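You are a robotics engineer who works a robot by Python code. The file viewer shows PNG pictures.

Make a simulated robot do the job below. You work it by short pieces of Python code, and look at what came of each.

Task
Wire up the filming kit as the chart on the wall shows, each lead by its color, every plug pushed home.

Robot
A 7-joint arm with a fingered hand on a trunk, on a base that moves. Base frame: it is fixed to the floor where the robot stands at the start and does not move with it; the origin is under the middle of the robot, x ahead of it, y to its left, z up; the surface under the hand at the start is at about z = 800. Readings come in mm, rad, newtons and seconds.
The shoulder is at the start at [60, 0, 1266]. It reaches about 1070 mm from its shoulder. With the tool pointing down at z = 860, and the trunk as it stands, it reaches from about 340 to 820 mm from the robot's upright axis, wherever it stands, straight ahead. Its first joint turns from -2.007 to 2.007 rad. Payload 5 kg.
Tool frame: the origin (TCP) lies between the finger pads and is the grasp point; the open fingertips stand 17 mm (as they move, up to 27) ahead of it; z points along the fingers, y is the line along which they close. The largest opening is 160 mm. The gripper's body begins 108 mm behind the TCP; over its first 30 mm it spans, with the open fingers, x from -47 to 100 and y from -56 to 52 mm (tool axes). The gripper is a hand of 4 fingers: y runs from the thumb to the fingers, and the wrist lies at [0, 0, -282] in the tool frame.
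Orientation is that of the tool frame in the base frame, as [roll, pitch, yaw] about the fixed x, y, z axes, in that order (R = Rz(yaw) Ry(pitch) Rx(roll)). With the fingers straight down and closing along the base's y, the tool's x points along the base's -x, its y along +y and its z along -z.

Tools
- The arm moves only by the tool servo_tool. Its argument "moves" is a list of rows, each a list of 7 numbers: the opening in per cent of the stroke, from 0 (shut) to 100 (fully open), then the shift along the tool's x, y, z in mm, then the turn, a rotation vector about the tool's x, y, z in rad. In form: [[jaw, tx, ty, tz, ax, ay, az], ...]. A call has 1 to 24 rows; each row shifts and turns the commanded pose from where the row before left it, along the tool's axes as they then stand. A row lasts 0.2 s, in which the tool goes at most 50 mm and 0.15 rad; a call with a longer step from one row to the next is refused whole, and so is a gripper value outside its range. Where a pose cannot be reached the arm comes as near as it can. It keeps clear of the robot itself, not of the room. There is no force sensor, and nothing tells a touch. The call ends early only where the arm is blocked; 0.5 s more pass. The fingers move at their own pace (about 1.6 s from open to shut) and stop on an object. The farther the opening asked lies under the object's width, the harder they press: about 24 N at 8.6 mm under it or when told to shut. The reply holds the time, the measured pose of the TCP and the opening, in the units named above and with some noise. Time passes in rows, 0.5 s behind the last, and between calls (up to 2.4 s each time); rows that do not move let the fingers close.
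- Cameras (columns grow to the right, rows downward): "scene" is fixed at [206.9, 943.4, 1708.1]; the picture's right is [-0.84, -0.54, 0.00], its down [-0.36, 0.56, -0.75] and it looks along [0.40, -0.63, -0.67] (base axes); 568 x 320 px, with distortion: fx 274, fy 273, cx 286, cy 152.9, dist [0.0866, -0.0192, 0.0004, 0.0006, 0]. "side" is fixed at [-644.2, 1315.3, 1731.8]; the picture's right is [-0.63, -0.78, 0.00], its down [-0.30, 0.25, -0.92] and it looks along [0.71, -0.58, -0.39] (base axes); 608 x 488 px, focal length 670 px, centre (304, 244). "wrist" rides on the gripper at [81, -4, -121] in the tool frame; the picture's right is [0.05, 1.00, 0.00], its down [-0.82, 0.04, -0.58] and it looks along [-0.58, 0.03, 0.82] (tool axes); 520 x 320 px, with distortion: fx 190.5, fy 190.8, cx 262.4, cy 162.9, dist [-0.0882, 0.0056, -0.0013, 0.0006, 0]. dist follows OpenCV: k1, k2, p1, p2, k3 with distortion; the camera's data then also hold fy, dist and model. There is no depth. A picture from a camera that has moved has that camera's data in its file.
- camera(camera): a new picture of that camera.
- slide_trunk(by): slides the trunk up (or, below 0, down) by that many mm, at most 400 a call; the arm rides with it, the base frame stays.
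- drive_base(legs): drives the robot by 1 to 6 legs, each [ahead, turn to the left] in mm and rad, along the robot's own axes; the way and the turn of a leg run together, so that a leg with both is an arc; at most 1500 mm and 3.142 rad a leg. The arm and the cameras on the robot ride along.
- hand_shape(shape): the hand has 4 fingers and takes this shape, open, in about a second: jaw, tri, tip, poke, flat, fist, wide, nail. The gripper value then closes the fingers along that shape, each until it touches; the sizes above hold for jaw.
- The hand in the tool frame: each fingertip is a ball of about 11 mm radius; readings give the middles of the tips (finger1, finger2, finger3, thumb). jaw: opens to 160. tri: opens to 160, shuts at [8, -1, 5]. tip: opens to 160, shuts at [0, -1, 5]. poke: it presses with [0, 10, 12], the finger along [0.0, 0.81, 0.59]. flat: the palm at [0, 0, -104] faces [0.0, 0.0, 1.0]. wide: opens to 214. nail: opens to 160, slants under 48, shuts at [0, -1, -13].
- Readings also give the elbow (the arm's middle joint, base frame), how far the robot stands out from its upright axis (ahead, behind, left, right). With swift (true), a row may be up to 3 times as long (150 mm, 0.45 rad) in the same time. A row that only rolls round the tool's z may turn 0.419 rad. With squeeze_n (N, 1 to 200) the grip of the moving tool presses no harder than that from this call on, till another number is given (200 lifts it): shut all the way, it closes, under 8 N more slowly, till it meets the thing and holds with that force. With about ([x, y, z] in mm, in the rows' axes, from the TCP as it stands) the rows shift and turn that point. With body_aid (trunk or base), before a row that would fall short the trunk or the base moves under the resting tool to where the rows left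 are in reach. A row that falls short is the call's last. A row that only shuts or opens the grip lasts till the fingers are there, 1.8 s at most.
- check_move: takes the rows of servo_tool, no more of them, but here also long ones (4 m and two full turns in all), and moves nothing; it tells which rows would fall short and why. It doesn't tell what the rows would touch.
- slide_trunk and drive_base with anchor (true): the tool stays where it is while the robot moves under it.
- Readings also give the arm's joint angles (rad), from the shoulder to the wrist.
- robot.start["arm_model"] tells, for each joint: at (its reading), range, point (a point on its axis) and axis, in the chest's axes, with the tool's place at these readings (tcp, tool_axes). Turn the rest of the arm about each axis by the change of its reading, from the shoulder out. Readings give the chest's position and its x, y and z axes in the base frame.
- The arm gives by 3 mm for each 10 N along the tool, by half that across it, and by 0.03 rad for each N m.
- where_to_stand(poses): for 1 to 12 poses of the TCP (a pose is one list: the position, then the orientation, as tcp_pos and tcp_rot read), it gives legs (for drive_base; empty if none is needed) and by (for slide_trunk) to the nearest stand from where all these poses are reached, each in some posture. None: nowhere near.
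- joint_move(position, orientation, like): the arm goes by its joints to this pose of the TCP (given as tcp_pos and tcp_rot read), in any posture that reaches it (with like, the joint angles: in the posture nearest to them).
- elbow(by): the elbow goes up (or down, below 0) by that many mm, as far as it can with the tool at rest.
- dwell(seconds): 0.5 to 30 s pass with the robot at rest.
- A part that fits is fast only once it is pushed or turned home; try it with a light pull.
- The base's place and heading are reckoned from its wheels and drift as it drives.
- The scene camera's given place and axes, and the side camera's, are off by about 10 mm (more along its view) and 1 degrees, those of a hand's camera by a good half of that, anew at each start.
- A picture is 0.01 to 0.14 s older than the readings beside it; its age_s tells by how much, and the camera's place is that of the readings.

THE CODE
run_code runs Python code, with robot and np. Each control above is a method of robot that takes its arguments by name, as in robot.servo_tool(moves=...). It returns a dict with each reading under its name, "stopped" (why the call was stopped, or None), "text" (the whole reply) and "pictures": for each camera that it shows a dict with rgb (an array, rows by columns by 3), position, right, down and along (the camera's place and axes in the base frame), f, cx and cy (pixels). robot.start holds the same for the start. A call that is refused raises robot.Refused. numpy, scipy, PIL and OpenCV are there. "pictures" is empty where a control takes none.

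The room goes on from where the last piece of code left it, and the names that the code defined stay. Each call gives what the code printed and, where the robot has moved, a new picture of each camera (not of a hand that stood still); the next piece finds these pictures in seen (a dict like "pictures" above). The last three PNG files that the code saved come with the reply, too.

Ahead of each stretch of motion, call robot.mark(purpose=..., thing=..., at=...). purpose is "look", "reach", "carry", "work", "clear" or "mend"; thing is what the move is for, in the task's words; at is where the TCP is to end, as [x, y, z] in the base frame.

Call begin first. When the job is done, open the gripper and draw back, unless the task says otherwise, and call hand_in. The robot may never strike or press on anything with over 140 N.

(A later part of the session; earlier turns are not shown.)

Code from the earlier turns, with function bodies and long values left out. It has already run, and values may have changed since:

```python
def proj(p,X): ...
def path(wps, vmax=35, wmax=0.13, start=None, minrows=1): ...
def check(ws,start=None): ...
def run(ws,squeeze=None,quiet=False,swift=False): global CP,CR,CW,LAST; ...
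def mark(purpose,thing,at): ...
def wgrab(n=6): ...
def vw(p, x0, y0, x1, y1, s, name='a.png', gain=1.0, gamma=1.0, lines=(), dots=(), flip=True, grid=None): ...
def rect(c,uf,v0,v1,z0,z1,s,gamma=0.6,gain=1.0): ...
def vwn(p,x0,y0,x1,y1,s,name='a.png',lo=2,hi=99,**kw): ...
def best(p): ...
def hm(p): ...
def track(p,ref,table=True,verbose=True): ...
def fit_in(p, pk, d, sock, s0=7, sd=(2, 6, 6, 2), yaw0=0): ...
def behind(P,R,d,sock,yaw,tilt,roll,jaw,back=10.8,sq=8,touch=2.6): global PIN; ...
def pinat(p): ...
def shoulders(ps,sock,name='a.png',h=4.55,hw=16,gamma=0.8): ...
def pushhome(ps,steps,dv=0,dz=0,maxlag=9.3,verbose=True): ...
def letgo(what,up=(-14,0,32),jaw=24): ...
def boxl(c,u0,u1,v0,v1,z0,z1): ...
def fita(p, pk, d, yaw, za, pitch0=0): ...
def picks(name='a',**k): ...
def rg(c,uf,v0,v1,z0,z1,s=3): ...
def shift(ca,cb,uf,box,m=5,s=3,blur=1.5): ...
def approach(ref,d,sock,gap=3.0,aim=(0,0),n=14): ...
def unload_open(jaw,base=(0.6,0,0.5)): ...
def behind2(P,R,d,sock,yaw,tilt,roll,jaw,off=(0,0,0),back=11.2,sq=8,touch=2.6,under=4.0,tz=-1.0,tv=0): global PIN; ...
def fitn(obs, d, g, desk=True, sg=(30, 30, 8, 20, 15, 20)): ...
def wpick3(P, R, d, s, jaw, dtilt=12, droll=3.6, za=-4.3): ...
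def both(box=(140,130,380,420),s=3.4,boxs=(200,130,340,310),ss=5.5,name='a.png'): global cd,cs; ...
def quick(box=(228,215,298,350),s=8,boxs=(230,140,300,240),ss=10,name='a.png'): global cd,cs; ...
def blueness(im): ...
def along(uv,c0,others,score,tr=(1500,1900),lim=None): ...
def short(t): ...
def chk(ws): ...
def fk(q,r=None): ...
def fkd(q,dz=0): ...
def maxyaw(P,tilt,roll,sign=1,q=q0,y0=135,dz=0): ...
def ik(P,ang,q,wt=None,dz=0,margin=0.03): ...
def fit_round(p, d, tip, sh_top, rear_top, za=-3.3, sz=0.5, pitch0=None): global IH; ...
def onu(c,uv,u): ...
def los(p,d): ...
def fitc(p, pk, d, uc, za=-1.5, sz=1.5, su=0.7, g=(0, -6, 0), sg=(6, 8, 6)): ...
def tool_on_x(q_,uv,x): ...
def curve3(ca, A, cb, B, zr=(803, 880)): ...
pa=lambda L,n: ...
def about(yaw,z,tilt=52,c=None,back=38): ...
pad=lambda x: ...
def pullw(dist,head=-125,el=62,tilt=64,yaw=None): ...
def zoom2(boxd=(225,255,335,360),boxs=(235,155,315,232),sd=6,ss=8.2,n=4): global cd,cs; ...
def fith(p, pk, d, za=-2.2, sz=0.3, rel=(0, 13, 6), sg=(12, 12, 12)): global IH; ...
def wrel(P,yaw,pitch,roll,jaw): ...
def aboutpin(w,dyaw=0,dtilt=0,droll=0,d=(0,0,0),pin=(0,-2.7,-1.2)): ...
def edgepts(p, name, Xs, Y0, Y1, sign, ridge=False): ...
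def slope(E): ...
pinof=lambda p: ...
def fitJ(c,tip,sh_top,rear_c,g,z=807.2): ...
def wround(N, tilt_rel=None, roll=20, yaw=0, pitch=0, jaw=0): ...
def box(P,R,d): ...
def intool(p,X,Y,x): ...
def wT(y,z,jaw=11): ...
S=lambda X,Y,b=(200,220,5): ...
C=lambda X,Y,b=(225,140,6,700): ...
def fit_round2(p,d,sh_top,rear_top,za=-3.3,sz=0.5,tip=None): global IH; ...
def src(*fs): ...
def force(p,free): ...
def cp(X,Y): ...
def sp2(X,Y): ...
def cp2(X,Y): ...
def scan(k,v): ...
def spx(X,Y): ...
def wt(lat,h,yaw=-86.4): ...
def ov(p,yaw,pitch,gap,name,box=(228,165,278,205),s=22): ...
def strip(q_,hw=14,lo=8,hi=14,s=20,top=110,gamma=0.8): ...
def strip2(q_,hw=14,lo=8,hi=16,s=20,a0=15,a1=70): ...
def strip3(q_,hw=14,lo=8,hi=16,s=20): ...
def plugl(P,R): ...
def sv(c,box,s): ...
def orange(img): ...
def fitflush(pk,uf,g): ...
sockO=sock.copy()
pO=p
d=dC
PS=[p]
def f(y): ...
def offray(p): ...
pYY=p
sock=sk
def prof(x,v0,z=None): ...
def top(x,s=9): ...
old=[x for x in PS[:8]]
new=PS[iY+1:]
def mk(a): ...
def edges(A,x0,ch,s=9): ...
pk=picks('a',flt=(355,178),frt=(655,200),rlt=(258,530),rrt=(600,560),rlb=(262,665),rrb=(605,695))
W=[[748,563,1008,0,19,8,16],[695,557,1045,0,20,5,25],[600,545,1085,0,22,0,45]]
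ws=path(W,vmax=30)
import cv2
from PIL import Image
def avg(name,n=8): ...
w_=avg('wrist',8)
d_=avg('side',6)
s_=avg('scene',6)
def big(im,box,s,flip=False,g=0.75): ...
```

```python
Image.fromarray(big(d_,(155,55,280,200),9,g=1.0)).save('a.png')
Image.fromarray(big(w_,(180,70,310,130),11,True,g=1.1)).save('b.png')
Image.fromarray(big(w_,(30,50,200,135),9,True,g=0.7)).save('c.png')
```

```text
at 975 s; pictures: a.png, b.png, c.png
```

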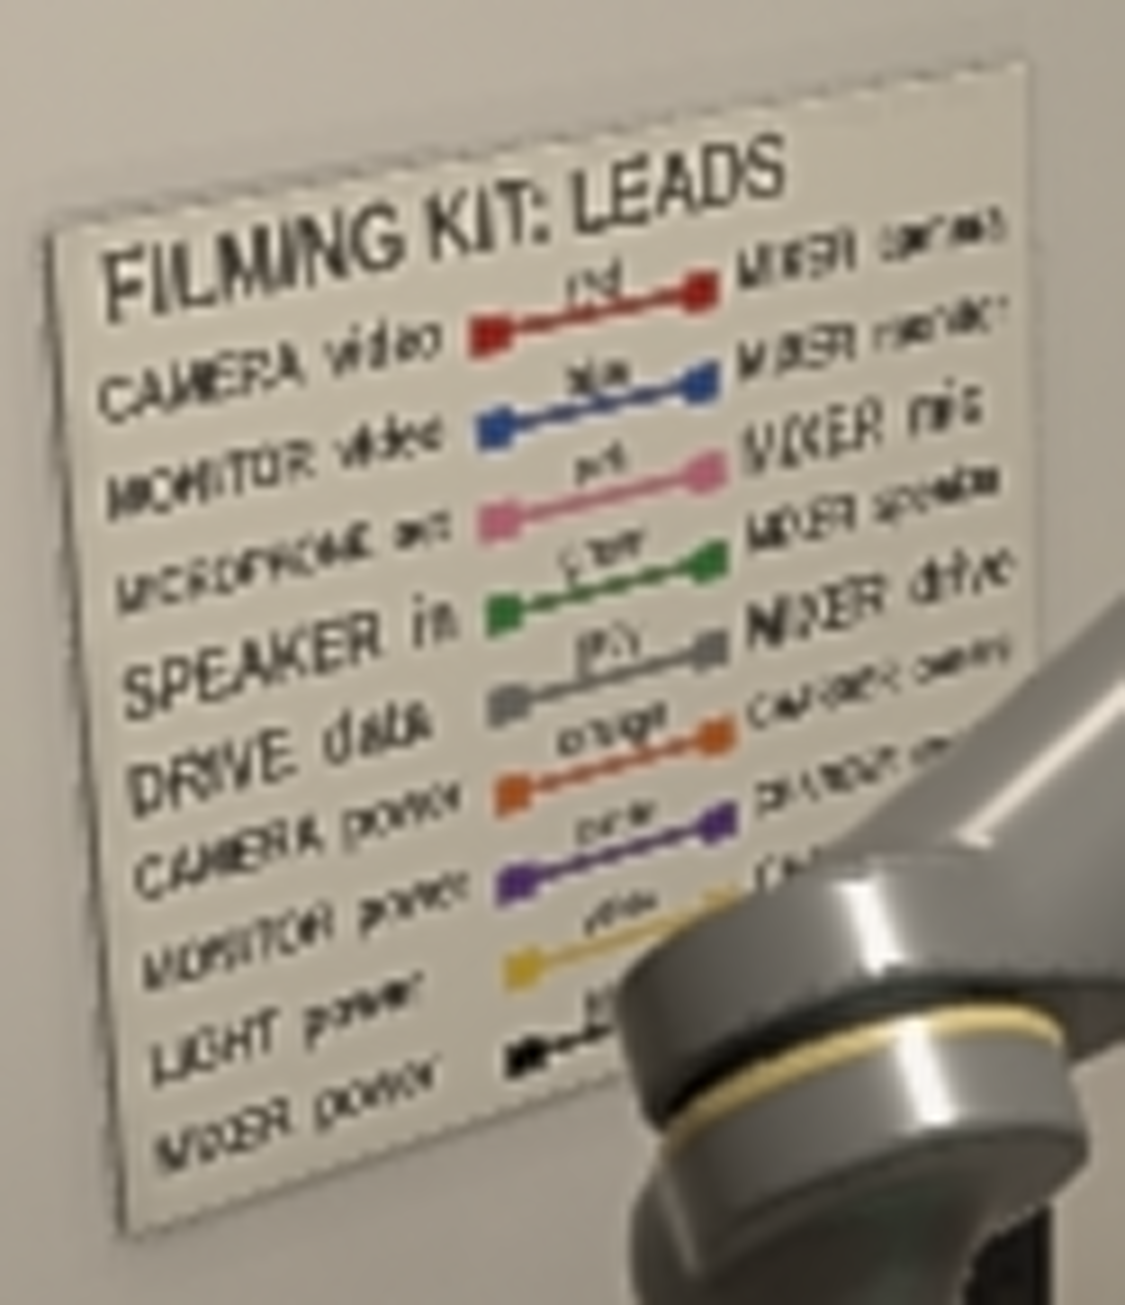

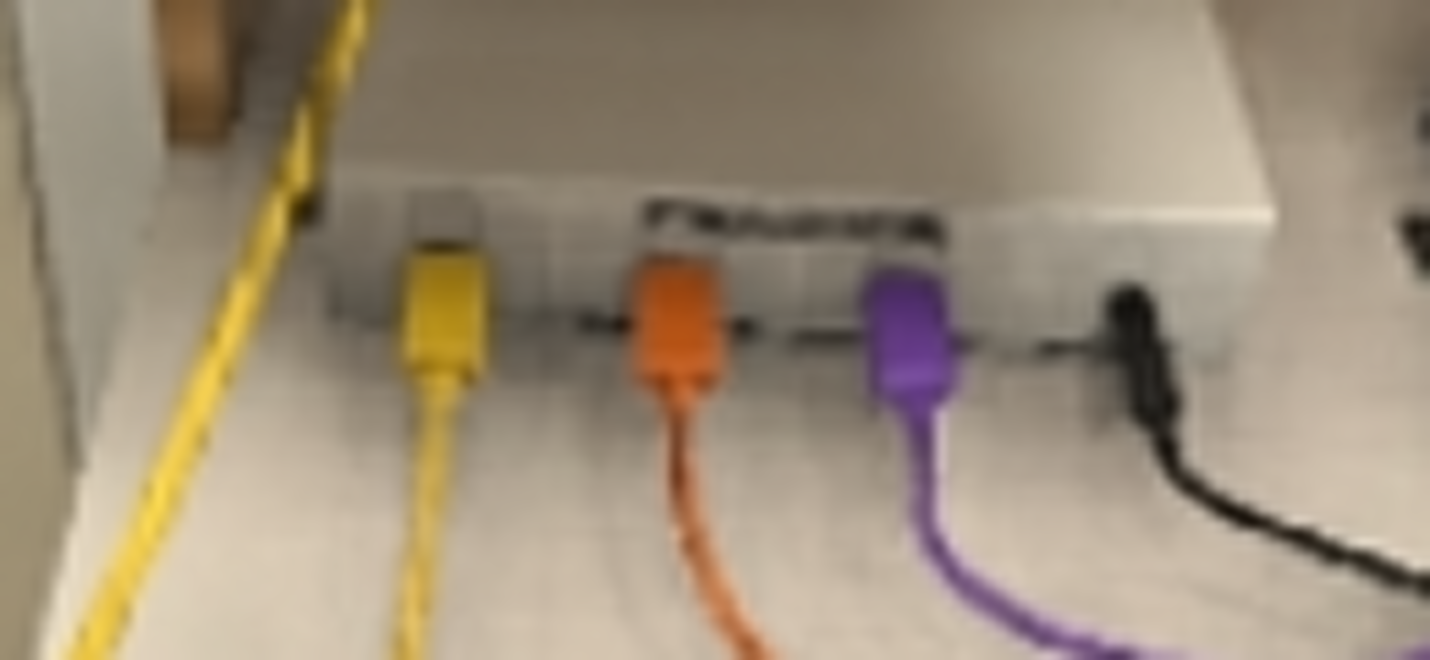

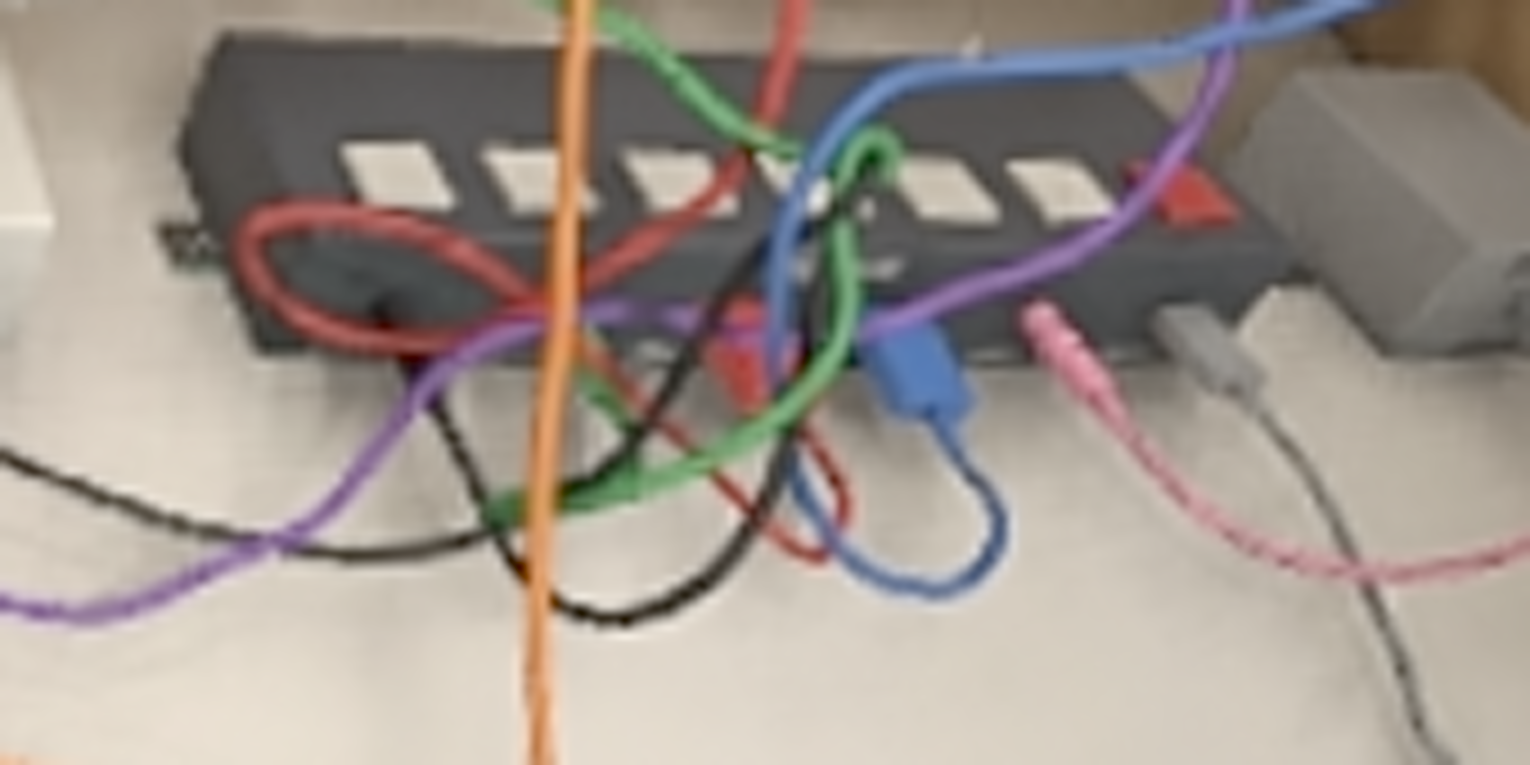

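```python
import time
np.set_printoptions(linewidth=220)
x0,x1,y0,y1=220,280,88,115
c=w_[y0:y1,x0:x1][::-1,::-1]
Image.fromarray(cv2.resize(c.clip(0,255).astype(np.uint8),None,fx=24,fy=24,interpolation=cv2.INTER_NEAREST)).save('a.png')
print(c[:14,4:17,0].round().astype(int))
print(c[:14,26:38,0].round().astype(int))
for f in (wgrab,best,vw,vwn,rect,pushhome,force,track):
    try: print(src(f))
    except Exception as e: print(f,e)
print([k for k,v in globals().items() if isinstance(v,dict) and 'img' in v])
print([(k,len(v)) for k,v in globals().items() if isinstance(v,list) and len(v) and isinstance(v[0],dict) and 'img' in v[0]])
```

```text
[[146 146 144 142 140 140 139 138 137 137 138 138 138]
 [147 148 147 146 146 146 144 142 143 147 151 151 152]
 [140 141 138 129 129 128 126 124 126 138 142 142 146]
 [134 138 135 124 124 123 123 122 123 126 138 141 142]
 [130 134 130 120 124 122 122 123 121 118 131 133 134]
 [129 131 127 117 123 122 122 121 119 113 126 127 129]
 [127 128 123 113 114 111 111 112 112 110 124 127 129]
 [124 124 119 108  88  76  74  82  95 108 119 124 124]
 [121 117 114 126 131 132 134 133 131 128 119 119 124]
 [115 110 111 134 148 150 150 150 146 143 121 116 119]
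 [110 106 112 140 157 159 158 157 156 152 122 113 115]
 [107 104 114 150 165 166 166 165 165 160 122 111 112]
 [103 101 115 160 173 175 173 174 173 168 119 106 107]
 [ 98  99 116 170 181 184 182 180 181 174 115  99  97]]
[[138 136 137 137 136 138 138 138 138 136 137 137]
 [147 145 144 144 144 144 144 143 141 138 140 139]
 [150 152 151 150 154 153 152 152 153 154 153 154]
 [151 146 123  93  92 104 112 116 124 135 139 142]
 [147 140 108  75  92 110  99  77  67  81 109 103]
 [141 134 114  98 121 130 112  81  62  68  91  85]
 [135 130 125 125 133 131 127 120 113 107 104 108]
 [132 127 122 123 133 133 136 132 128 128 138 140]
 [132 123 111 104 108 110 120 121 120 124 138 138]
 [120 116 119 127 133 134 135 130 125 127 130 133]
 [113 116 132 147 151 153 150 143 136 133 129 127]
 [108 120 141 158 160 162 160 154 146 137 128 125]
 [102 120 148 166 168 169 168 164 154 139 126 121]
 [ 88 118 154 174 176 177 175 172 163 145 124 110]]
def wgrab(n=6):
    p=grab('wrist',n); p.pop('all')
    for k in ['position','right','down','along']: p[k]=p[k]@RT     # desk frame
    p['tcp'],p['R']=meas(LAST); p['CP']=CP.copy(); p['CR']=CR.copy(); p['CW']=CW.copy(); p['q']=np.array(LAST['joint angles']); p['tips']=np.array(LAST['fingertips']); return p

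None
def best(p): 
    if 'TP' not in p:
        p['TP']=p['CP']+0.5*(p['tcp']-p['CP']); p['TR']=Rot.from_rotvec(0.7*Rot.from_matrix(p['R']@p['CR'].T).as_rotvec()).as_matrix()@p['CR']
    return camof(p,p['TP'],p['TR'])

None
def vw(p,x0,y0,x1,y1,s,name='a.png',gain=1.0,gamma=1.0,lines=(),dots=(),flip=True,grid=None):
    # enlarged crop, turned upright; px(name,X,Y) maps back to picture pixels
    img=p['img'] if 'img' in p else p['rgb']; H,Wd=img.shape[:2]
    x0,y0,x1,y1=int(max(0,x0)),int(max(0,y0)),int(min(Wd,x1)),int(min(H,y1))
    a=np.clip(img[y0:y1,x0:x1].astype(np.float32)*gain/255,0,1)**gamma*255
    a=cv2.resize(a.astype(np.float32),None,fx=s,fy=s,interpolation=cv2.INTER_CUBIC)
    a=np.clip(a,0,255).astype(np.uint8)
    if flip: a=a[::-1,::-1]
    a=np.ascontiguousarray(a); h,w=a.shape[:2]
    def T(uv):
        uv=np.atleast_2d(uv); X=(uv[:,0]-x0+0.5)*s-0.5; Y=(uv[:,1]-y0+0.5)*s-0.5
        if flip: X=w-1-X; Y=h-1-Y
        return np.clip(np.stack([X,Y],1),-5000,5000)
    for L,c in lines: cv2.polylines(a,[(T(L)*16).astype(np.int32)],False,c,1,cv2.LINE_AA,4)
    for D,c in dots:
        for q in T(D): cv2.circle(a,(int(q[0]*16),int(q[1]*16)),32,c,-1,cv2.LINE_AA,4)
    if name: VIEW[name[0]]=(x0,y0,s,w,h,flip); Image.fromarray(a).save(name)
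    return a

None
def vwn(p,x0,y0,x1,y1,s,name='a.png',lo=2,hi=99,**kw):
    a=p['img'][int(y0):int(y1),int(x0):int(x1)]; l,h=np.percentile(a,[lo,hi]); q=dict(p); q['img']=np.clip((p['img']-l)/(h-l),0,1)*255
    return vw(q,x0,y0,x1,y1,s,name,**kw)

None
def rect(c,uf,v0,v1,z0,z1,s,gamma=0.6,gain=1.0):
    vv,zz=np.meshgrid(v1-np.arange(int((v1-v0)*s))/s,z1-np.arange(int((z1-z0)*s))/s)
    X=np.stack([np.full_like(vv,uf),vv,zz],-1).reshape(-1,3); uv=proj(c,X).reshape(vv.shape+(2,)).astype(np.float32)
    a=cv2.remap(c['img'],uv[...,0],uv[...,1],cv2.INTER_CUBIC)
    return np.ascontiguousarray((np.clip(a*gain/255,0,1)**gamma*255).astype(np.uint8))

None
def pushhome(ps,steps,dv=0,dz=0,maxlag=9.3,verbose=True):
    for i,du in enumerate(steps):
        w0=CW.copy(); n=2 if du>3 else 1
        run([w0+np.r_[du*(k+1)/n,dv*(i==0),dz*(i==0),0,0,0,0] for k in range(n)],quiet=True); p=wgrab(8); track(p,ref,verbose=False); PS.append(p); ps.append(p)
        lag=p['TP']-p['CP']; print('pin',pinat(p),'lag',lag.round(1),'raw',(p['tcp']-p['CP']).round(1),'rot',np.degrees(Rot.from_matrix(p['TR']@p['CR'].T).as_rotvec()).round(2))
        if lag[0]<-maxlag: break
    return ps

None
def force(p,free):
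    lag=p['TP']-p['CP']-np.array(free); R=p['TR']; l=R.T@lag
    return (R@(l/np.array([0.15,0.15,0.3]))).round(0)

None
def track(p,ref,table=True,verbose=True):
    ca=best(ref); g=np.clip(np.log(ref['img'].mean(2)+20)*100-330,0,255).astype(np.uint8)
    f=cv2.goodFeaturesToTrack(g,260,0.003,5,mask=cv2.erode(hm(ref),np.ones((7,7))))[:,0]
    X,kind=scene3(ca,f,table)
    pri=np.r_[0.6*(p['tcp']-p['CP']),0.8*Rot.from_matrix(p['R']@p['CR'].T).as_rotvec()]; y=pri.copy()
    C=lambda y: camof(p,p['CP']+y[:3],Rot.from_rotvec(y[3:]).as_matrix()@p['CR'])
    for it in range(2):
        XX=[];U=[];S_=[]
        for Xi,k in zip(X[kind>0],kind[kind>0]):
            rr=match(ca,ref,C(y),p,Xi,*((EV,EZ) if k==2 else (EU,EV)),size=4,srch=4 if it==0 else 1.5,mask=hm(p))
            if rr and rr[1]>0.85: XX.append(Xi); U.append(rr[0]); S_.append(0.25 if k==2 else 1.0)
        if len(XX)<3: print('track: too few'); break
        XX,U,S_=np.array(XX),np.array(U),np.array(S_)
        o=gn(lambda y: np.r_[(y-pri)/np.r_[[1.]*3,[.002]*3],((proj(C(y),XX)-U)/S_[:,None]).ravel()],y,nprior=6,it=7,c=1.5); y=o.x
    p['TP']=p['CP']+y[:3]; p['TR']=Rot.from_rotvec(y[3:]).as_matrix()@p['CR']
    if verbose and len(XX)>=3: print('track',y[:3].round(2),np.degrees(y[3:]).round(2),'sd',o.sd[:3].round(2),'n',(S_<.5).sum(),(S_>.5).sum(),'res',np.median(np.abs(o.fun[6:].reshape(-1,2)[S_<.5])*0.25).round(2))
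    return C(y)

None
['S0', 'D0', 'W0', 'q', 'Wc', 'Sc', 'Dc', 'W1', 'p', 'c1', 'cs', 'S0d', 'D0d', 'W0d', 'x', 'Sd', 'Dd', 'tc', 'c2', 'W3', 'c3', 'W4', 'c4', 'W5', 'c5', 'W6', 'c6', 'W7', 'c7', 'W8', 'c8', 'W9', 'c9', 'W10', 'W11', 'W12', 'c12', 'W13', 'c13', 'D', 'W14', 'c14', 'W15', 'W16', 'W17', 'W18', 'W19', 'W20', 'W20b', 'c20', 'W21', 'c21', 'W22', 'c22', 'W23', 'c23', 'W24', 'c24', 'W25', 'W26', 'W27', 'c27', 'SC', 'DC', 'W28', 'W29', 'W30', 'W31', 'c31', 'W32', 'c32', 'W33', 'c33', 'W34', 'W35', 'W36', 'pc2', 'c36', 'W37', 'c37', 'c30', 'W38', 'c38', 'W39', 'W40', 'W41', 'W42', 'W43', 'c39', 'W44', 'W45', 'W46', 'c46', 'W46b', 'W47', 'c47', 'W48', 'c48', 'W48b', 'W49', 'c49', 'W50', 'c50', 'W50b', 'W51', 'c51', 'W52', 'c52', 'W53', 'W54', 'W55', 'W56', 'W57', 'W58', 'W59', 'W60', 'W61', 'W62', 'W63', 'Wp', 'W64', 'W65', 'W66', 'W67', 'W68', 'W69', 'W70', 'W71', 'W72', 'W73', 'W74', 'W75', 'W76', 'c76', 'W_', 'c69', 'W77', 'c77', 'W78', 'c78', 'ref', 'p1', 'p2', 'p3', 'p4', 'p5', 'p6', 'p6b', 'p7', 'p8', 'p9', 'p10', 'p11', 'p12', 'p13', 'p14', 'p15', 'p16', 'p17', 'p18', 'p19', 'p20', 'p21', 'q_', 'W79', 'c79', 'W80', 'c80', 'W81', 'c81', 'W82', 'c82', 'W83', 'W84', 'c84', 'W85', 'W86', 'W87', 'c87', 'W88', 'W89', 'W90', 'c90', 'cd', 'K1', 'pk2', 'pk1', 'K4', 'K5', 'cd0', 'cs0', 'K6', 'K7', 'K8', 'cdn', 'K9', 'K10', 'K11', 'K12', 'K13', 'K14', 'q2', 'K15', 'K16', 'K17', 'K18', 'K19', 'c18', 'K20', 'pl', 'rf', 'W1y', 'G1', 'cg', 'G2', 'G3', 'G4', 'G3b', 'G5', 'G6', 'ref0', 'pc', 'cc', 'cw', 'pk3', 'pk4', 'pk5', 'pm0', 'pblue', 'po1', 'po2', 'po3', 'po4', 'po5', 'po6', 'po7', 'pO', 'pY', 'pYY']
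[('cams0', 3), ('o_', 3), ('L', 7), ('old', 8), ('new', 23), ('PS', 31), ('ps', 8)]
at 975 s; pictures: a.png
```

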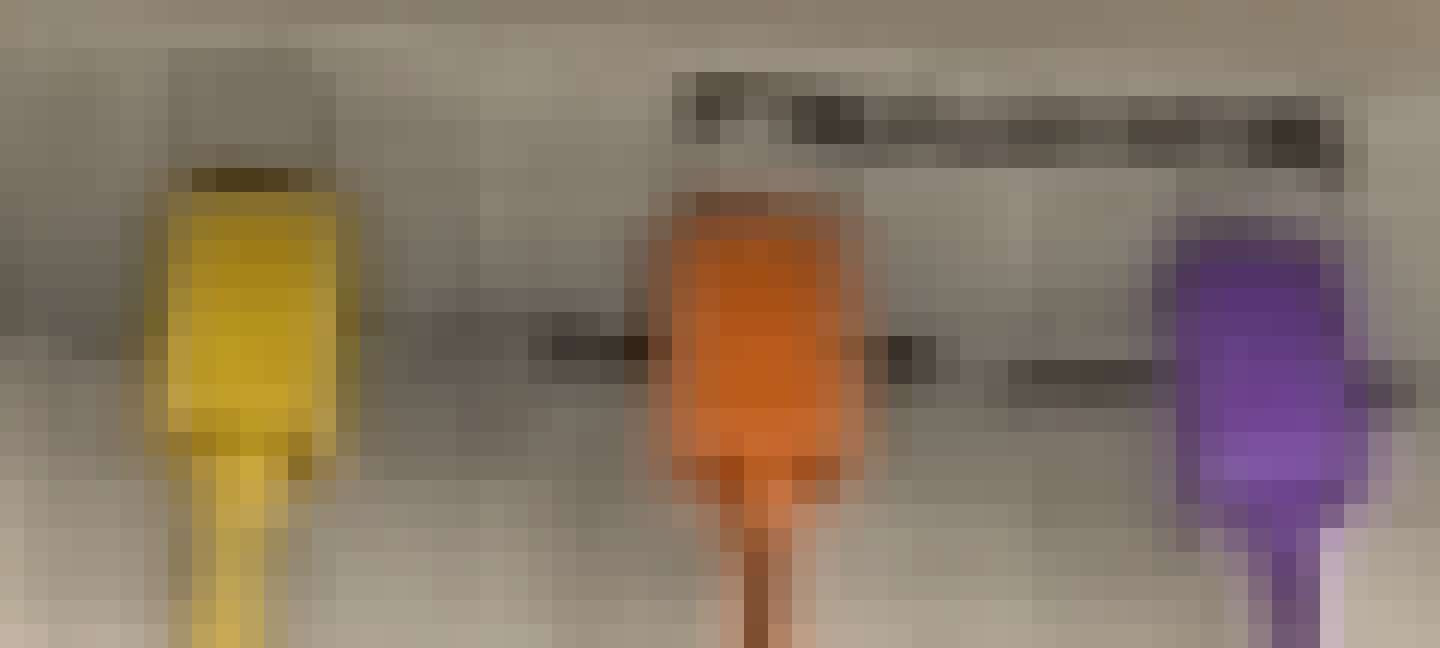

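```python
pn=wgrab(12)
cands=[('now',pn)]+[('old%d'%i,x) for i,x in enumerate(old)]+[('new%d'%i,x) for i,x in enumerate(new)]+[('PS%d'%i,x) for i,x in enumerate(PS)]+[(k,globals()[k]) for k in ['pO','pY','pYY','po1','po2','po3','po4','po5','po6','po7','G1','G2','G3','G4','G5','G6','W1y','pl','rf','pblue','pm0']]
X0=np.array([774,562,829.])
for k,x in cands:
    try:
        c=best(x); d=c['position']-X0; uv=proj(c,X0[None])[0]
        print(k,'cam',c['position'].round(0),'dist',round(np.linalg.norm(d)),'elev',round(np.degrees(np.arctan2(d[2],-d[0]))),'uv',uv.round(0))
    except Exception as e: print(k,'err',e)
```

```text
now cam [ 472.  542. 1174.] dist 459 elev 49 uv 268.0
old0 cam [ 670.  561. 1091.] dist 282 elev 68 uv 259.0
old1 cam [ 673.  559. 1093.] dist 282 elev 69 uv 260.0
old2 cam [ 685.  557. 1096.] dist 282 elev 72 uv 259.0
old3 cam [ 689.  557. 1095.] dist 280 elev 72 uv 258.0
old4 cam [ 690.  557. 1095.] dist 279 elev 72 uv 259.0
old5 cam [ 690.  557. 1095.] dist 279 elev 72 uv 259.0
old6 cam [ 692.  552. 1095.] dist 279 elev 73 uv 253.0
old7 cam [ 663.  549. 1076.] dist 271 elev 66 uv 247.0
new0 cam [ 668.  544. 1086.] dist 279 elev 68 uv 245.0
new1 cam [ 683.  539. 1089.] dist 276 elev 71 uv 242.0
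new2 cam [ 684.  539. 1087.] dist 274 elev 71 uv 243.0
new3 cam [ 684.  539. 1087.] dist 274 elev 71 uv 243.0
new4 cam [ 685.  551. 1089.] dist 275 elev 71 uv 252.0
new5 cam [ 686.  551. 1090.] dist 275 elev 71 uv 252.0
new6 cam [ 686.  551. 1090.] dist 276 elev 71 uv 252.0
new7 cam [ 686.  551. 1090.] dist 276 elev 71 uv 253.0
new8 cam [ 686.  551. 1090.] dist 276 elev 71 uv 253.0
new9 cam [ 687.  551. 1090.] dist 275 elev 72 uv 253.0
new10 cam [ 688.  551. 1090.] dist 275 elev 72 uv 253.0
new11 cam [ 688.  551. 1090.] dist 275 elev 72 uv 253.0
new12 cam [ 694.  552. 1097.] dist 279 elev 73 uv 253.0
new13 cam [ 699.  552. 1096.] dist 277 elev 74 uv 253.0
new14 cam [ 662.  548. 1073.] dist 269 elev 65 uv 246.0
new15 cam [ 664.  548. 1074.] dist 269 elev 66 uv 246.0
new16 cam [ 666.  549. 1073.] dist 267 elev 66 uv 245.0
new17 cam [ 667.  549. 1072.] dist 266 elev 66 uv 245.0
new18 cam [ 668.  550. 1072.] dist 265 elev 66 uv 245.0
new19 cam [ 669.  550. 1072.] dist 265 elev 67 uv 244.0
new20 cam [ 666.  548. 1073.] dist 267 elev 66 uv 246.0
new21 cam [ 666.  548. 1072.] dist 267 elev 66 uv 246.0
new22 cam [ 646.  548. 1088.] dist 290 elev 64 uv 245.0
PS0 cam [ 670.  561. 1091.] dist 282 elev 68 uv 259.0
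PS1 cam [ 673.  559. 1093.] dist 282 elev 69 uv 260.0
PS2 cam [ 685.  557. 1096.] dist 282 elev 72 uv 259.0
PS3 cam [ 689.  557. 1095.] dist 280 elev 72 uv 258.0
PS4 cam [ 690.  557. 1095.] dist 279 elev 72 uv 259.0
PS5 cam [ 690.  557. 1095.] dist 279 elev 72 uv 259.0
PS6 cam [ 692.  552. 1095.] dist 279 elev 73 uv 253.0
PS7 cam [ 663.  549. 1076.] dist 271 elev 66 uv 247.0
PS8 cam [ 668.  544. 1086.] dist 279 elev 68 uv 245.0
PS9 cam [ 683.  539. 1089.] dist 276 elev 71 uv 242.0
PS10 cam [ 684.  539. 1087.] dist 274 elev 71 uv 243.0
PS11 cam [ 684.  539. 1087.] dist 274 elev 71 uv 243.0
PS12 cam [ 685.  551. 1089.] dist 275 elev 71 uv 252.0
PS13 cam [ 686.  551. 1090.] dist 275 elev 71 uv 252.0
PS14 cam [ 686.  551. 1090.] dist 276 elev 71 uv 252.0
PS15 cam [ 686.  551. 1090.] dist 276 elev 71 uv 253.0
PS16 cam [ 686.  551. 1090.] dist 276 elev 71 uv 253.0
PS17 cam [ 687.  551. 1090.] dist 275 elev 72 uv 253.0
PS18 cam [ 688.  551. 1090.] dist 275 elev 72 uv 253.0
PS19 cam [ 688.  551. 1090.] dist 275 elev 72 uv 253.0
PS20 cam [ 694.  552. 1097.] dist 279 elev 73 uv 253.0
PS21 cam [ 699.  552. 1096.] dist 277 elev 74 uv 253.0
PS22 cam [ 662.  548. 1073.] dist 269 elev 65 uv 246.0
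PS23 cam [ 664.  548. 1074.] dist 269 elev 66 uv 246.0
PS24 cam [ 666.  549. 1073.] dist 267 elev 66 uv 245.0
PS25 cam [ 667.  549. 1072.] dist 266 elev 66 uv 245.0
PS26 cam [ 668.  550. 1072.] dist 265 elev 66 uv 245.0
PS27 cam [ 669.  550. 1072.] dist 265 elev 67 uv 244.0
PS28 cam [ 666.  548. 1073.] dist 267 elev 66 uv 246.0
PS29 cam [ 666.  548. 1072.] dist 267 elev 66 uv 246.0
PS30 cam [ 646.  548. 1088.] dist 290 elev 64 uv 245.0
pO cam [ 644.  301. 1083.] dist 387 elev 63 uv 419.0
pY cam [ 663.  549. 1076.] dist 271 elev 66 uv 247.0
pYY cam [ 646.  548. 1088.] dist 290 elev 64 uv 245.0
po1 cam [491. 514. 951.] dist 312 elev 23 uv 757.0
po2 cam [526. 500. 915.] dist 269 elev 19 uv 2874.0
po3 cam [508. 502. 920.] dist 287 elev 19 uv 5489.0
po4 cam [508. 502. 920.] dist 287 elev 19 uv 5489.0
po5 cam [508. 502. 920.] dist 287 elev 19 uv 5608.0
po6 cam [521. 388. 928.] dist 322 elev 21 uv -521.0
po7 cam [519. 374. 917.] dist 329 elev 19 uv -5063.0
G1 cam [555. 318. 992.] dist 366 elev 37 uv 415.0
G2 cam [534. 214. 972.] dist 446 elev 31 uv 119.0
G3 cam [556. 231. 924.] dist 408 elev 24 uv 69.0
G4 cam [531. 234. 923.] dist 419 elev 21 uv 52.0
G5 cam [472. 247. 924.] dist 447 elev 17 uv 11.0
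G6 cam [ 601.  149. 1000.] dist 480 elev 45 uv 190.0
W1y cam [618. 553. 942.] dist 193 elev 36 uv 254.0
pl cam [663.  51. 926.] dist 532 elev 41 uv 468.0
rf cam [619. 560. 918.] dist 179 elev 30 uv 256.0
pblue cam [ 661.   69. 1074.] dist 562 elev 65 uv 496.0
pm0 cam [ 567.  155. 1089.] dist 525 elev 52 uv 551.0
at 975 s; pictures: none, as the robot has not moved
```

```python
def top(c,z,u0,u1,v0,v1,s):
    vv,uu=np.meshgrid(v1-np.arange(int((v1-v0)*s))/s,u1-np.arange(int((u1-u0)*s))/s)
    X=np.stack([uu,vv,np.full_like(vv,z)],-1).reshape(-1,3); uv=proj(c,X).reshape(vv.shape+(2,)).astype(np.float32)
    return cv2.remap(c['img'].astype(np.float32),uv[...,0],uv[...,1],cv2.INTER_CUBIC)
rows=[]
for L_ in (old[:6],new[4:14],new[14:22],[new[22]],[pn]):
    a=np.mean([top(best(x),829,738,786,455,580,8) for x in L_],0)
    rows.append(a)
A=np.vstack(rows); Image.fromarray((np.clip(A/200,0,1)*255).astype(np.uint8)).save('a.png')
Y=A@np.array([.299,.587,.114]); Image.fromarray((np.clip((Y-30)/130,0,1)*255).astype(np.uint8)).save('b.png')
```

```text
at 975 s; pictures: a.png, b.png
```

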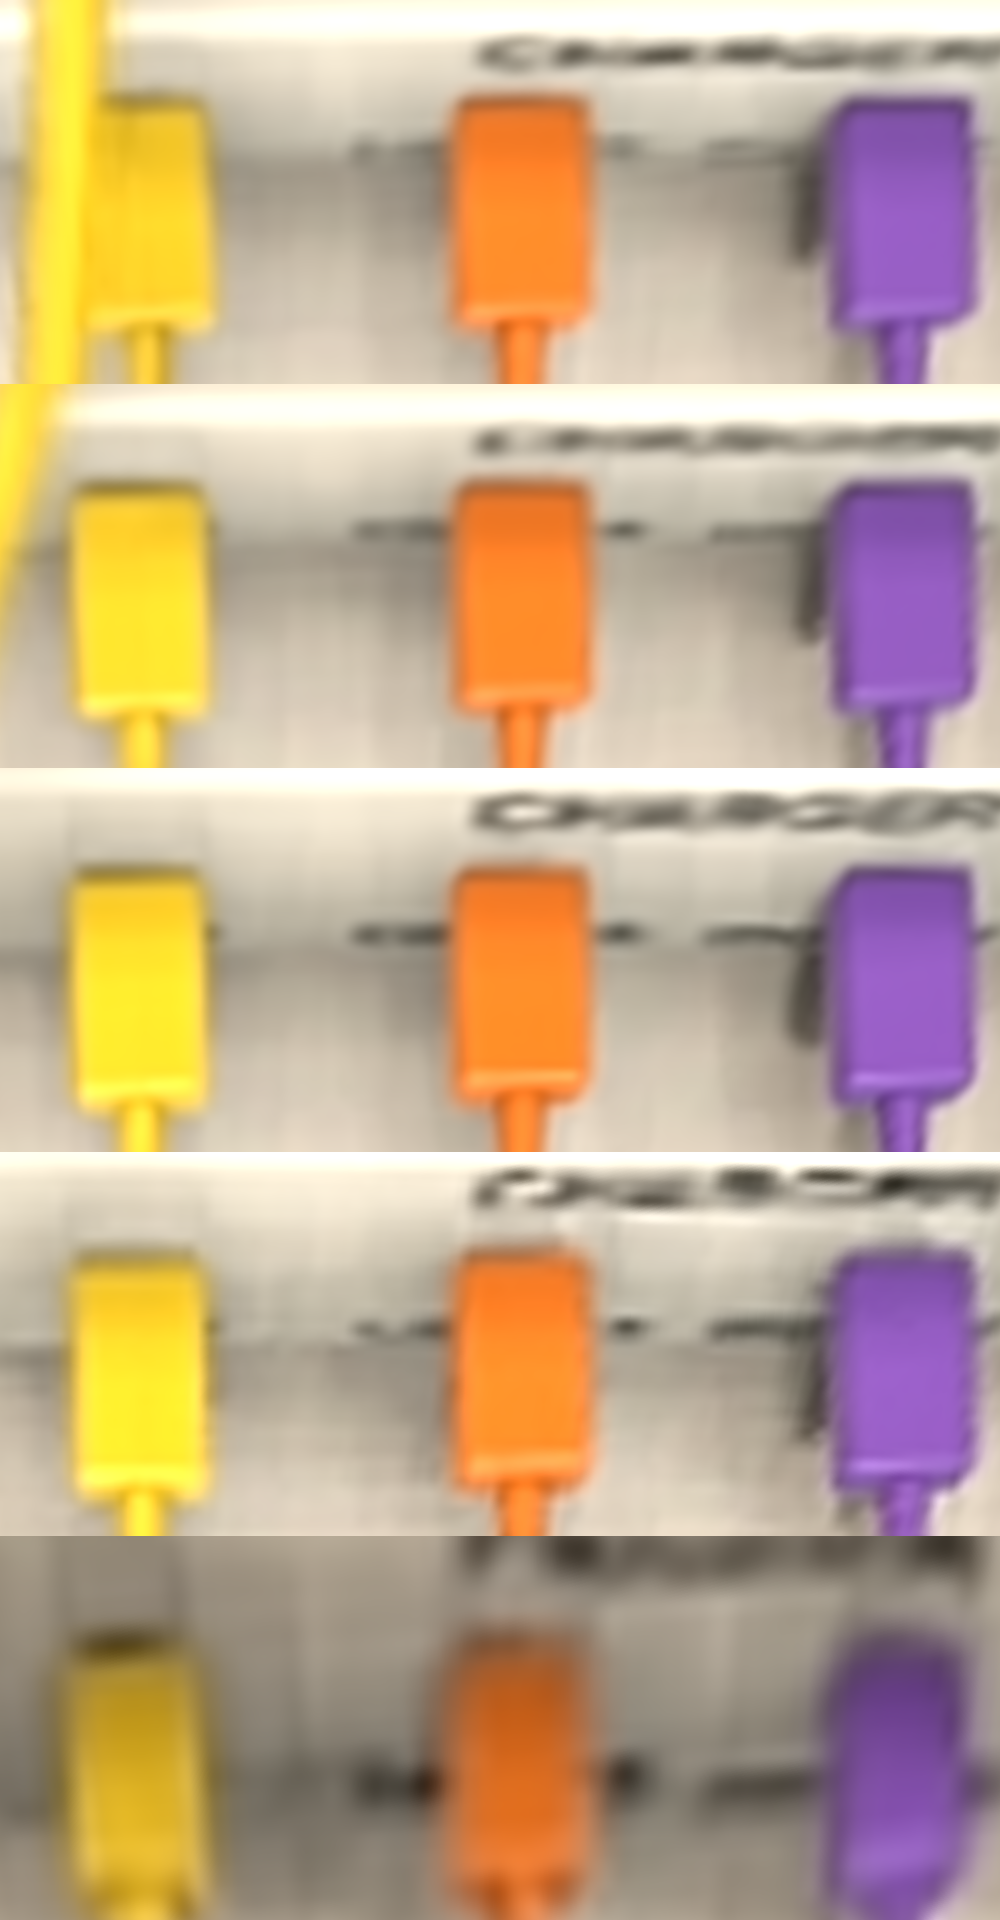

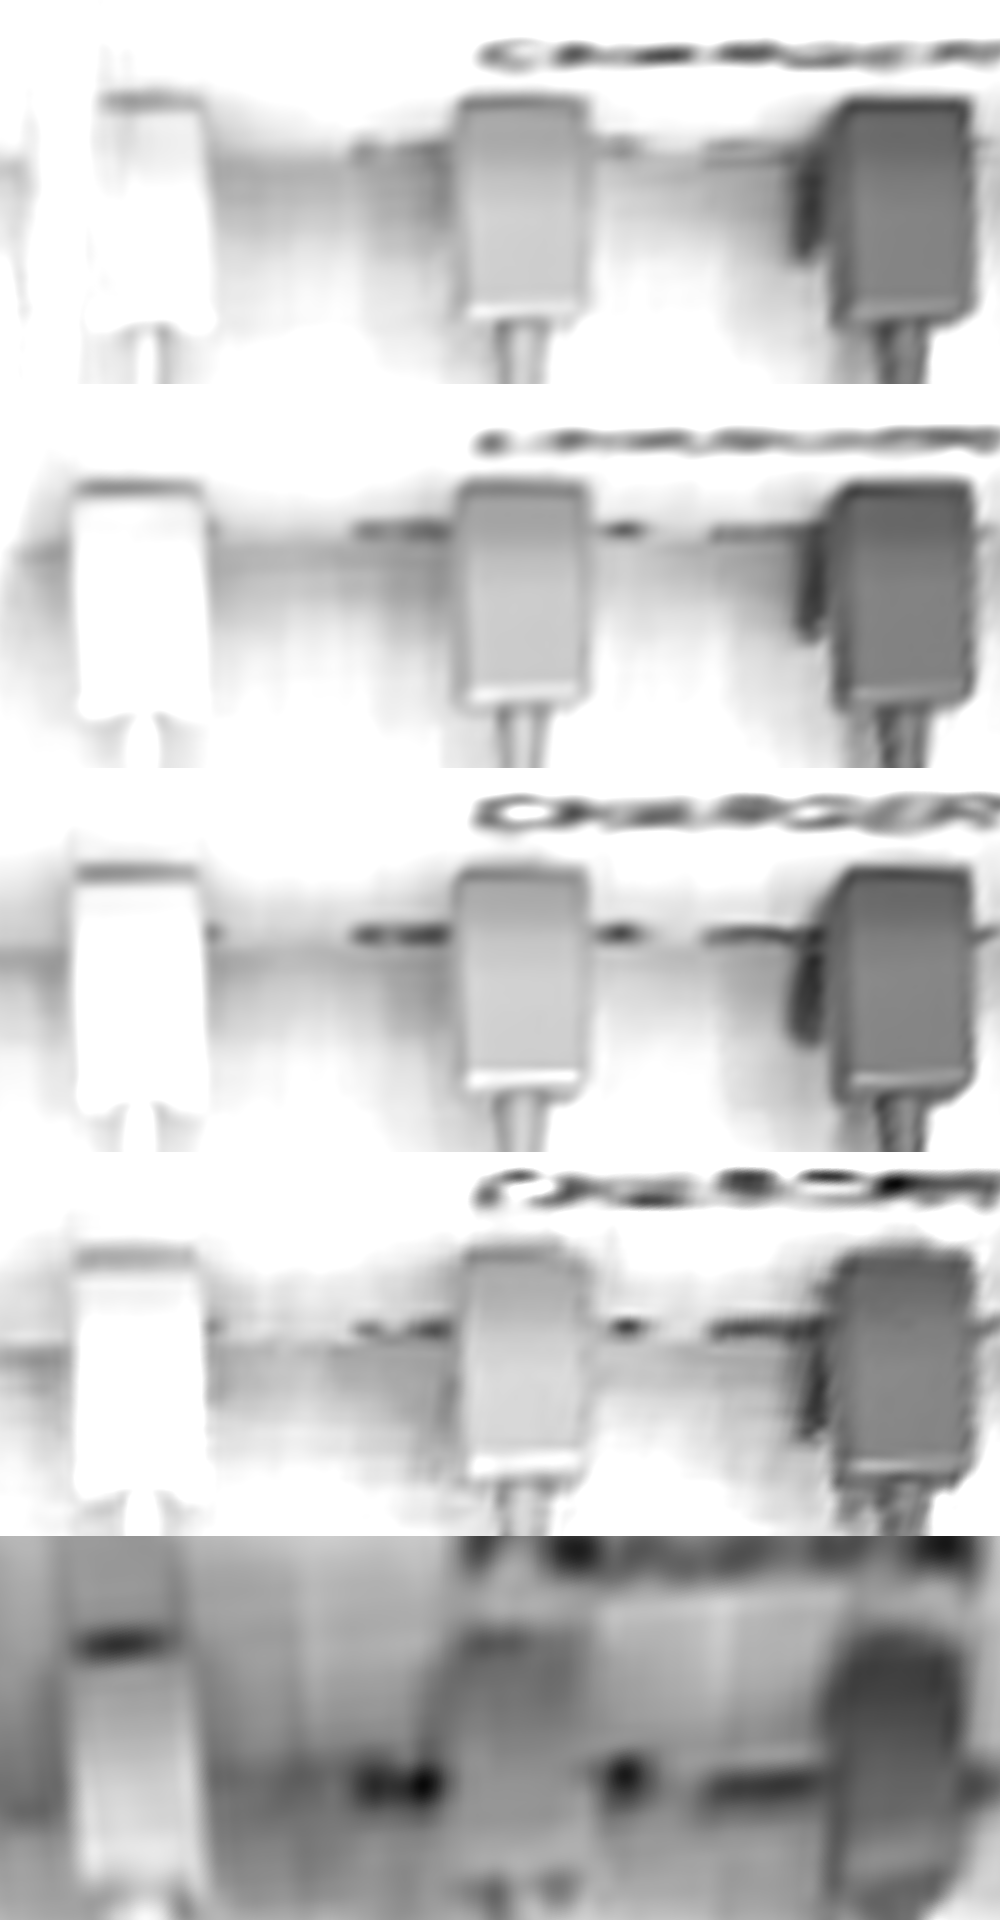

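```python
def allframes():
    out=[];seen_=set()
    for k,v in list(globals().items()):
        if k.startswith('_'): continue
        items=[(k,v)] if isinstance(v,dict) else ([(f'{k}[{i}]',x) for i,x in enumerate(v)] if isinstance(v,(list,tuple)) and len(v)<400 else [])
        if isinstance(v,dict) and 'img' not in v: items=[(f'{k}[{i!r}]',x) for i,x in v.items()]
        for n,x in items:
            if isinstance(x,dict) and 'img' in x and 'CP' in x and 'tcp' in x and id(x['img']) not in seen_:
                seen_.add(id(x['img'])); out.append((n,x))
    return out
AF=allframes(); print(len(AF))
for k,x in AF:
    try:
        c=best(x); d=c['position']-X0; uv=np.ravel(proj(c,X0[None]))
        if 0<uv[0]<520 and 0<uv[1]<320 and np.linalg.norm(d)<400 and not k.startswith(('PS','old','new')):
            im=x['img'][int(uv[1])-8:int(uv[1])+3,int(uv[0])-3:int(uv[0])+4].reshape(-1,3)
            ye=((im[:,0]>im[:,2]*2)&(im[:,1]>im[:,2]*1.7)).mean()
            print(k,'cam',c['position'].round(0),'dist',round(np.linalg.norm(d)),'elev',round(np.degrees(np.arctan2(d[2],-d[0]))),'uv',uv.round(0),'yellow',round(ye,2))
    except Exception as e: pass
```

```text
204
q cam [ 661.  300. 1069.] dist 373 elev 65 uv [432.  89.] yellow 0.64
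W1 cam [621. 510. 947.] dist 200 elev 37 uv [300. 194.] yellow 0.64
p cam [ 646.  548. 1088.] dist 290 elev 64 uv [245.  63.] yellow 0.73
c1 cam [606. 343. 948.] dist 301 elev 35 uv [ 83. 197.] yellow 0.61
o_[0] cam [632. 379. 919.] dist 248 elev 32 uv [376. 184.] yellow 0.0
o_[1] cam [634. 379. 919.] dist 247 elev 33 uv [377. 183.] yellow 0.0
o_[2] cam [635. 378. 918.] dist 247 elev 33 uv [378. 183.] yellow 0.0
L[0] cam [ 673.  559. 1093.] dist 282 elev 69 uv [260.  66.] yellow 0.78
L[1] cam [ 686.  551. 1090.] dist 275 elev 71 uv [252.  56.] yellow 0.73
L[2] cam [ 686.  551. 1090.] dist 276 elev 71 uv [253.  55.] yellow 0.73
L[3] cam [ 688.  551. 1090.] dist 275 elev 72 uv [253.  54.] yellow 0.82
L[4] cam [ 688.  551. 1090.] dist 275 elev 72 uv [253.  53.] yellow 0.82
L[5] cam [ 694.  552. 1097.] dist 279 elev 73 uv [253.  59.] yellow 0.82
L[6] cam [ 699.  552. 1096.] dist 277 elev 74 uv [253.  55.] yellow 0.82
c7 cam [614. 498. 972.] dist 224 elev 42 uv [305. 172.] yellow 0.0
c9 cam [611. 442. 938.] dist 230 elev 34 uv [333. 172.] yellow 0.32
W44 cam [622. 262. 922.] dist 349 elev 32 uv [431. 129.] yellow 0.0
W45 cam [634. 256. 922.] dist 349 elev 34 uv [435. 125.] yellow 0.0
W46 cam [641. 257. 923.] dist 346 elev 35 uv [437. 121.] yellow 0.0
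W46b cam [641. 257. 923.] dist 346 elev 35 uv [437. 121.] yellow 0.0
W47 cam [640. 257. 920.] dist 345 elev 34 uv [438. 122.] yellow 0.0
W48 cam [646. 257. 920.] dist 343 elev 36 uv [441. 120.] yellow 0.0
W48b cam [646. 257. 920.] dist 343 elev 36 uv [441. 120.] yellow 0.0
W49 cam [646. 257. 921.] dist 344 elev 36 uv [441. 119.] yellow 0.0
W50 cam [653. 257. 931.] dist 344 elev 40 uv [441. 119.] yellow 0.0
W50b cam [653. 257. 931.] dist 344 elev 40 uv [441. 119.] yellow 0.0
W51 cam [652. 257. 930.] dist 344 elev 40 uv [441. 119.] yellow 0.0
W52 cam [652. 257. 930.] dist 344 elev 40 uv [441. 119.] yellow 0.0
W56 cam [628. 380. 924.] dist 252 elev 33 uv [369. 151.] yellow 0.0
W57 cam [641. 378. 927.] dist 247 elev 36 uv [373. 144.] yellow 0.0
W58 cam [654. 378. 926.] dist 240 elev 39 uv [379. 136.] yellow 0.0
W59 cam [625. 260. 936.] dist 354 elev 36 uv [424. 170.] yellow 0.0
W60 cam [630. 260. 919.] dist 347 elev 32 uv [436. 177.] yellow 0.0
W61 cam [630. 259. 922.] dist 349 elev 33 uv [435. 175.] yellow 0.0
W62 cam [636. 259. 923.] dist 346 elev 34 uv [438. 172.] yellow 0.0
W66 cam [633. 204. 928.] dist 398 elev 35 uv [436. 129.] yellow 0.0
W67 cam [649. 201. 928.] dist 394 elev 38 uv [443. 120.] yellow 0.0
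W78 cam [631. 432. 931.] dist 218 elev 36 uv [342. 196.] yellow 0.0
p1 cam [640. 510. 944.] dist 184 elev 41 uv [305. 185.] yellow 0.0
p2 cam [ 687.  394. 1077.] dist 312 elev 71 uv [301.  66.] yellow 0.73
p3 cam [ 687.  394. 1077.] dist 312 elev 71 uv [301.  66.] yellow 0.73
p4 cam [621. 559. 917.] dist 176 elev 30 uv [257. 174.] yellow 0.6
p5 cam [654. 510. 943.] dist 173 elev 44 uv [309. 175.] yellow 0.0
p6 cam [614. 447. 917.] dist 215 elev 29 uv [342. 185.] yellow 0.49
p6b cam [645. 436. 930.] dist 207 elev 38 uv [348. 189.] yellow 0.0
p8 cam [611. 449. 936.] dist 225 elev 33 uv [335. 172.] yellow 0.96
p14 cam [628. 447. 930.] dist 211 elev 35 uv [346. 201.] yellow 0.0
p15 cam [629. 448. 929.] dist 210 elev 35 uv [347. 201.] yellow 0.0
p16 cam [629. 448. 931.] dist 211 elev 35 uv [347. 200.] yellow 0.0
p17 cam [628. 450. 933.] dist 211 elev 36 uv [343. 198.] yellow 0.0
p18 cam [629. 450. 932.] dist 210 elev 35 uv [345. 200.] yellow 0.0
p19 cam [630. 449. 931.] dist 210 elev 35 uv [347. 199.] yellow 0.0
p20 cam [634. 451. 933.] dist 207 elev 37 uv [346. 195.] yellow 0.0
p21 cam [639. 451. 934.] dist 204 elev 38 uv [349. 192.] yellow 0.0
W79 cam [622. 449. 968.] dist 235 elev 43 uv [332. 176.] yellow 0.0
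W80 cam [619. 407. 970.] dist 260 elev 42 uv [373. 173.] yellow 0.0
W81 cam [ 604.  292. 1028.] dist 377 elev 49 uv [362. 204.] yellow 0.0
K12 cam [675. 357. 959.] dist 262 elev 53 uv [ 17. 173.] yellow 0.0
q2 cam [ 655.  301. 1068.] dist 373 elev 64 uv [429.  92.] yellow 0.52
K15 cam [614. 508. 940.] dist 203 elev 35 uv [268. 191.] yellow 0.0
K16 cam [611. 503. 911.] dist 192 elev 27 uv [271. 219.] yellow 0.0
K17 cam [613. 497. 938.] dist 205 elev 34 uv [269. 195.] yellow 0.0
rf cam [619. 560. 918.] dist 179 elev 30 uv [256. 174.] yellow 0.53
W1y cam [618. 553. 942.] dist 193 elev 36 uv [254. 193.] yellow 0.0
G1 cam [555. 318. 992.] dist 366 elev 37 uv [415. 173.] yellow 0.0
ref0 cam [ 661.  403. 1077.] dist 316 elev 66 uv [309.  60.] yellow 0.71
pO cam [ 644.  301. 1083.] dist 387 elev 63 uv [419.  92.] yellow 0.48
at 975 s; pictures: none, as the robot has not moved
```

```python
D_=dict(AF)
tiles=[]
for k in ['rf','p4','W1','p6','c9','p8']:
    x=D_[k]; c=best(x); uv=np.ravel(proj(c,np.array([[768,562,826.]])))
    a=vw(x,uv[0]-36,uv[1]-30,uv[0]+36,uv[1]+30,7,None,gamma=0.85)
    a=cv2.resize(a,(504,420)); cv2.putText(a,k,(5,25),0,0.9,(255,255,255),2); tiles.append(a)
Image.fromarray(np.vstack([np.hstack(tiles[:3]),np.hstack(tiles[3:])])).save('a.png')
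tiles=[]
for k in ['p2','ref0','q','q2','pO','c1']:
    x=D_[k]; c=best(x); uv=np.ravel(proj(c,np.array([[764,540,826.]])))
    a=vw(x,uv[0]-36,uv[1]-30,uv[0]+36,uv[1]+30,7,None,gamma=0.85)
    a=cv2.resize(a,(504,420)); cv2.putText(a,k,(5,25),0,0.9,(255,255,255),2); tiles.append(a)
Image.fromarray(np.vstack([np.hstack(tiles[:3]),np.hstack(tiles[3:])])).save('b.png')
```

```text
at 975 s; pictures: a.png, b.png
```

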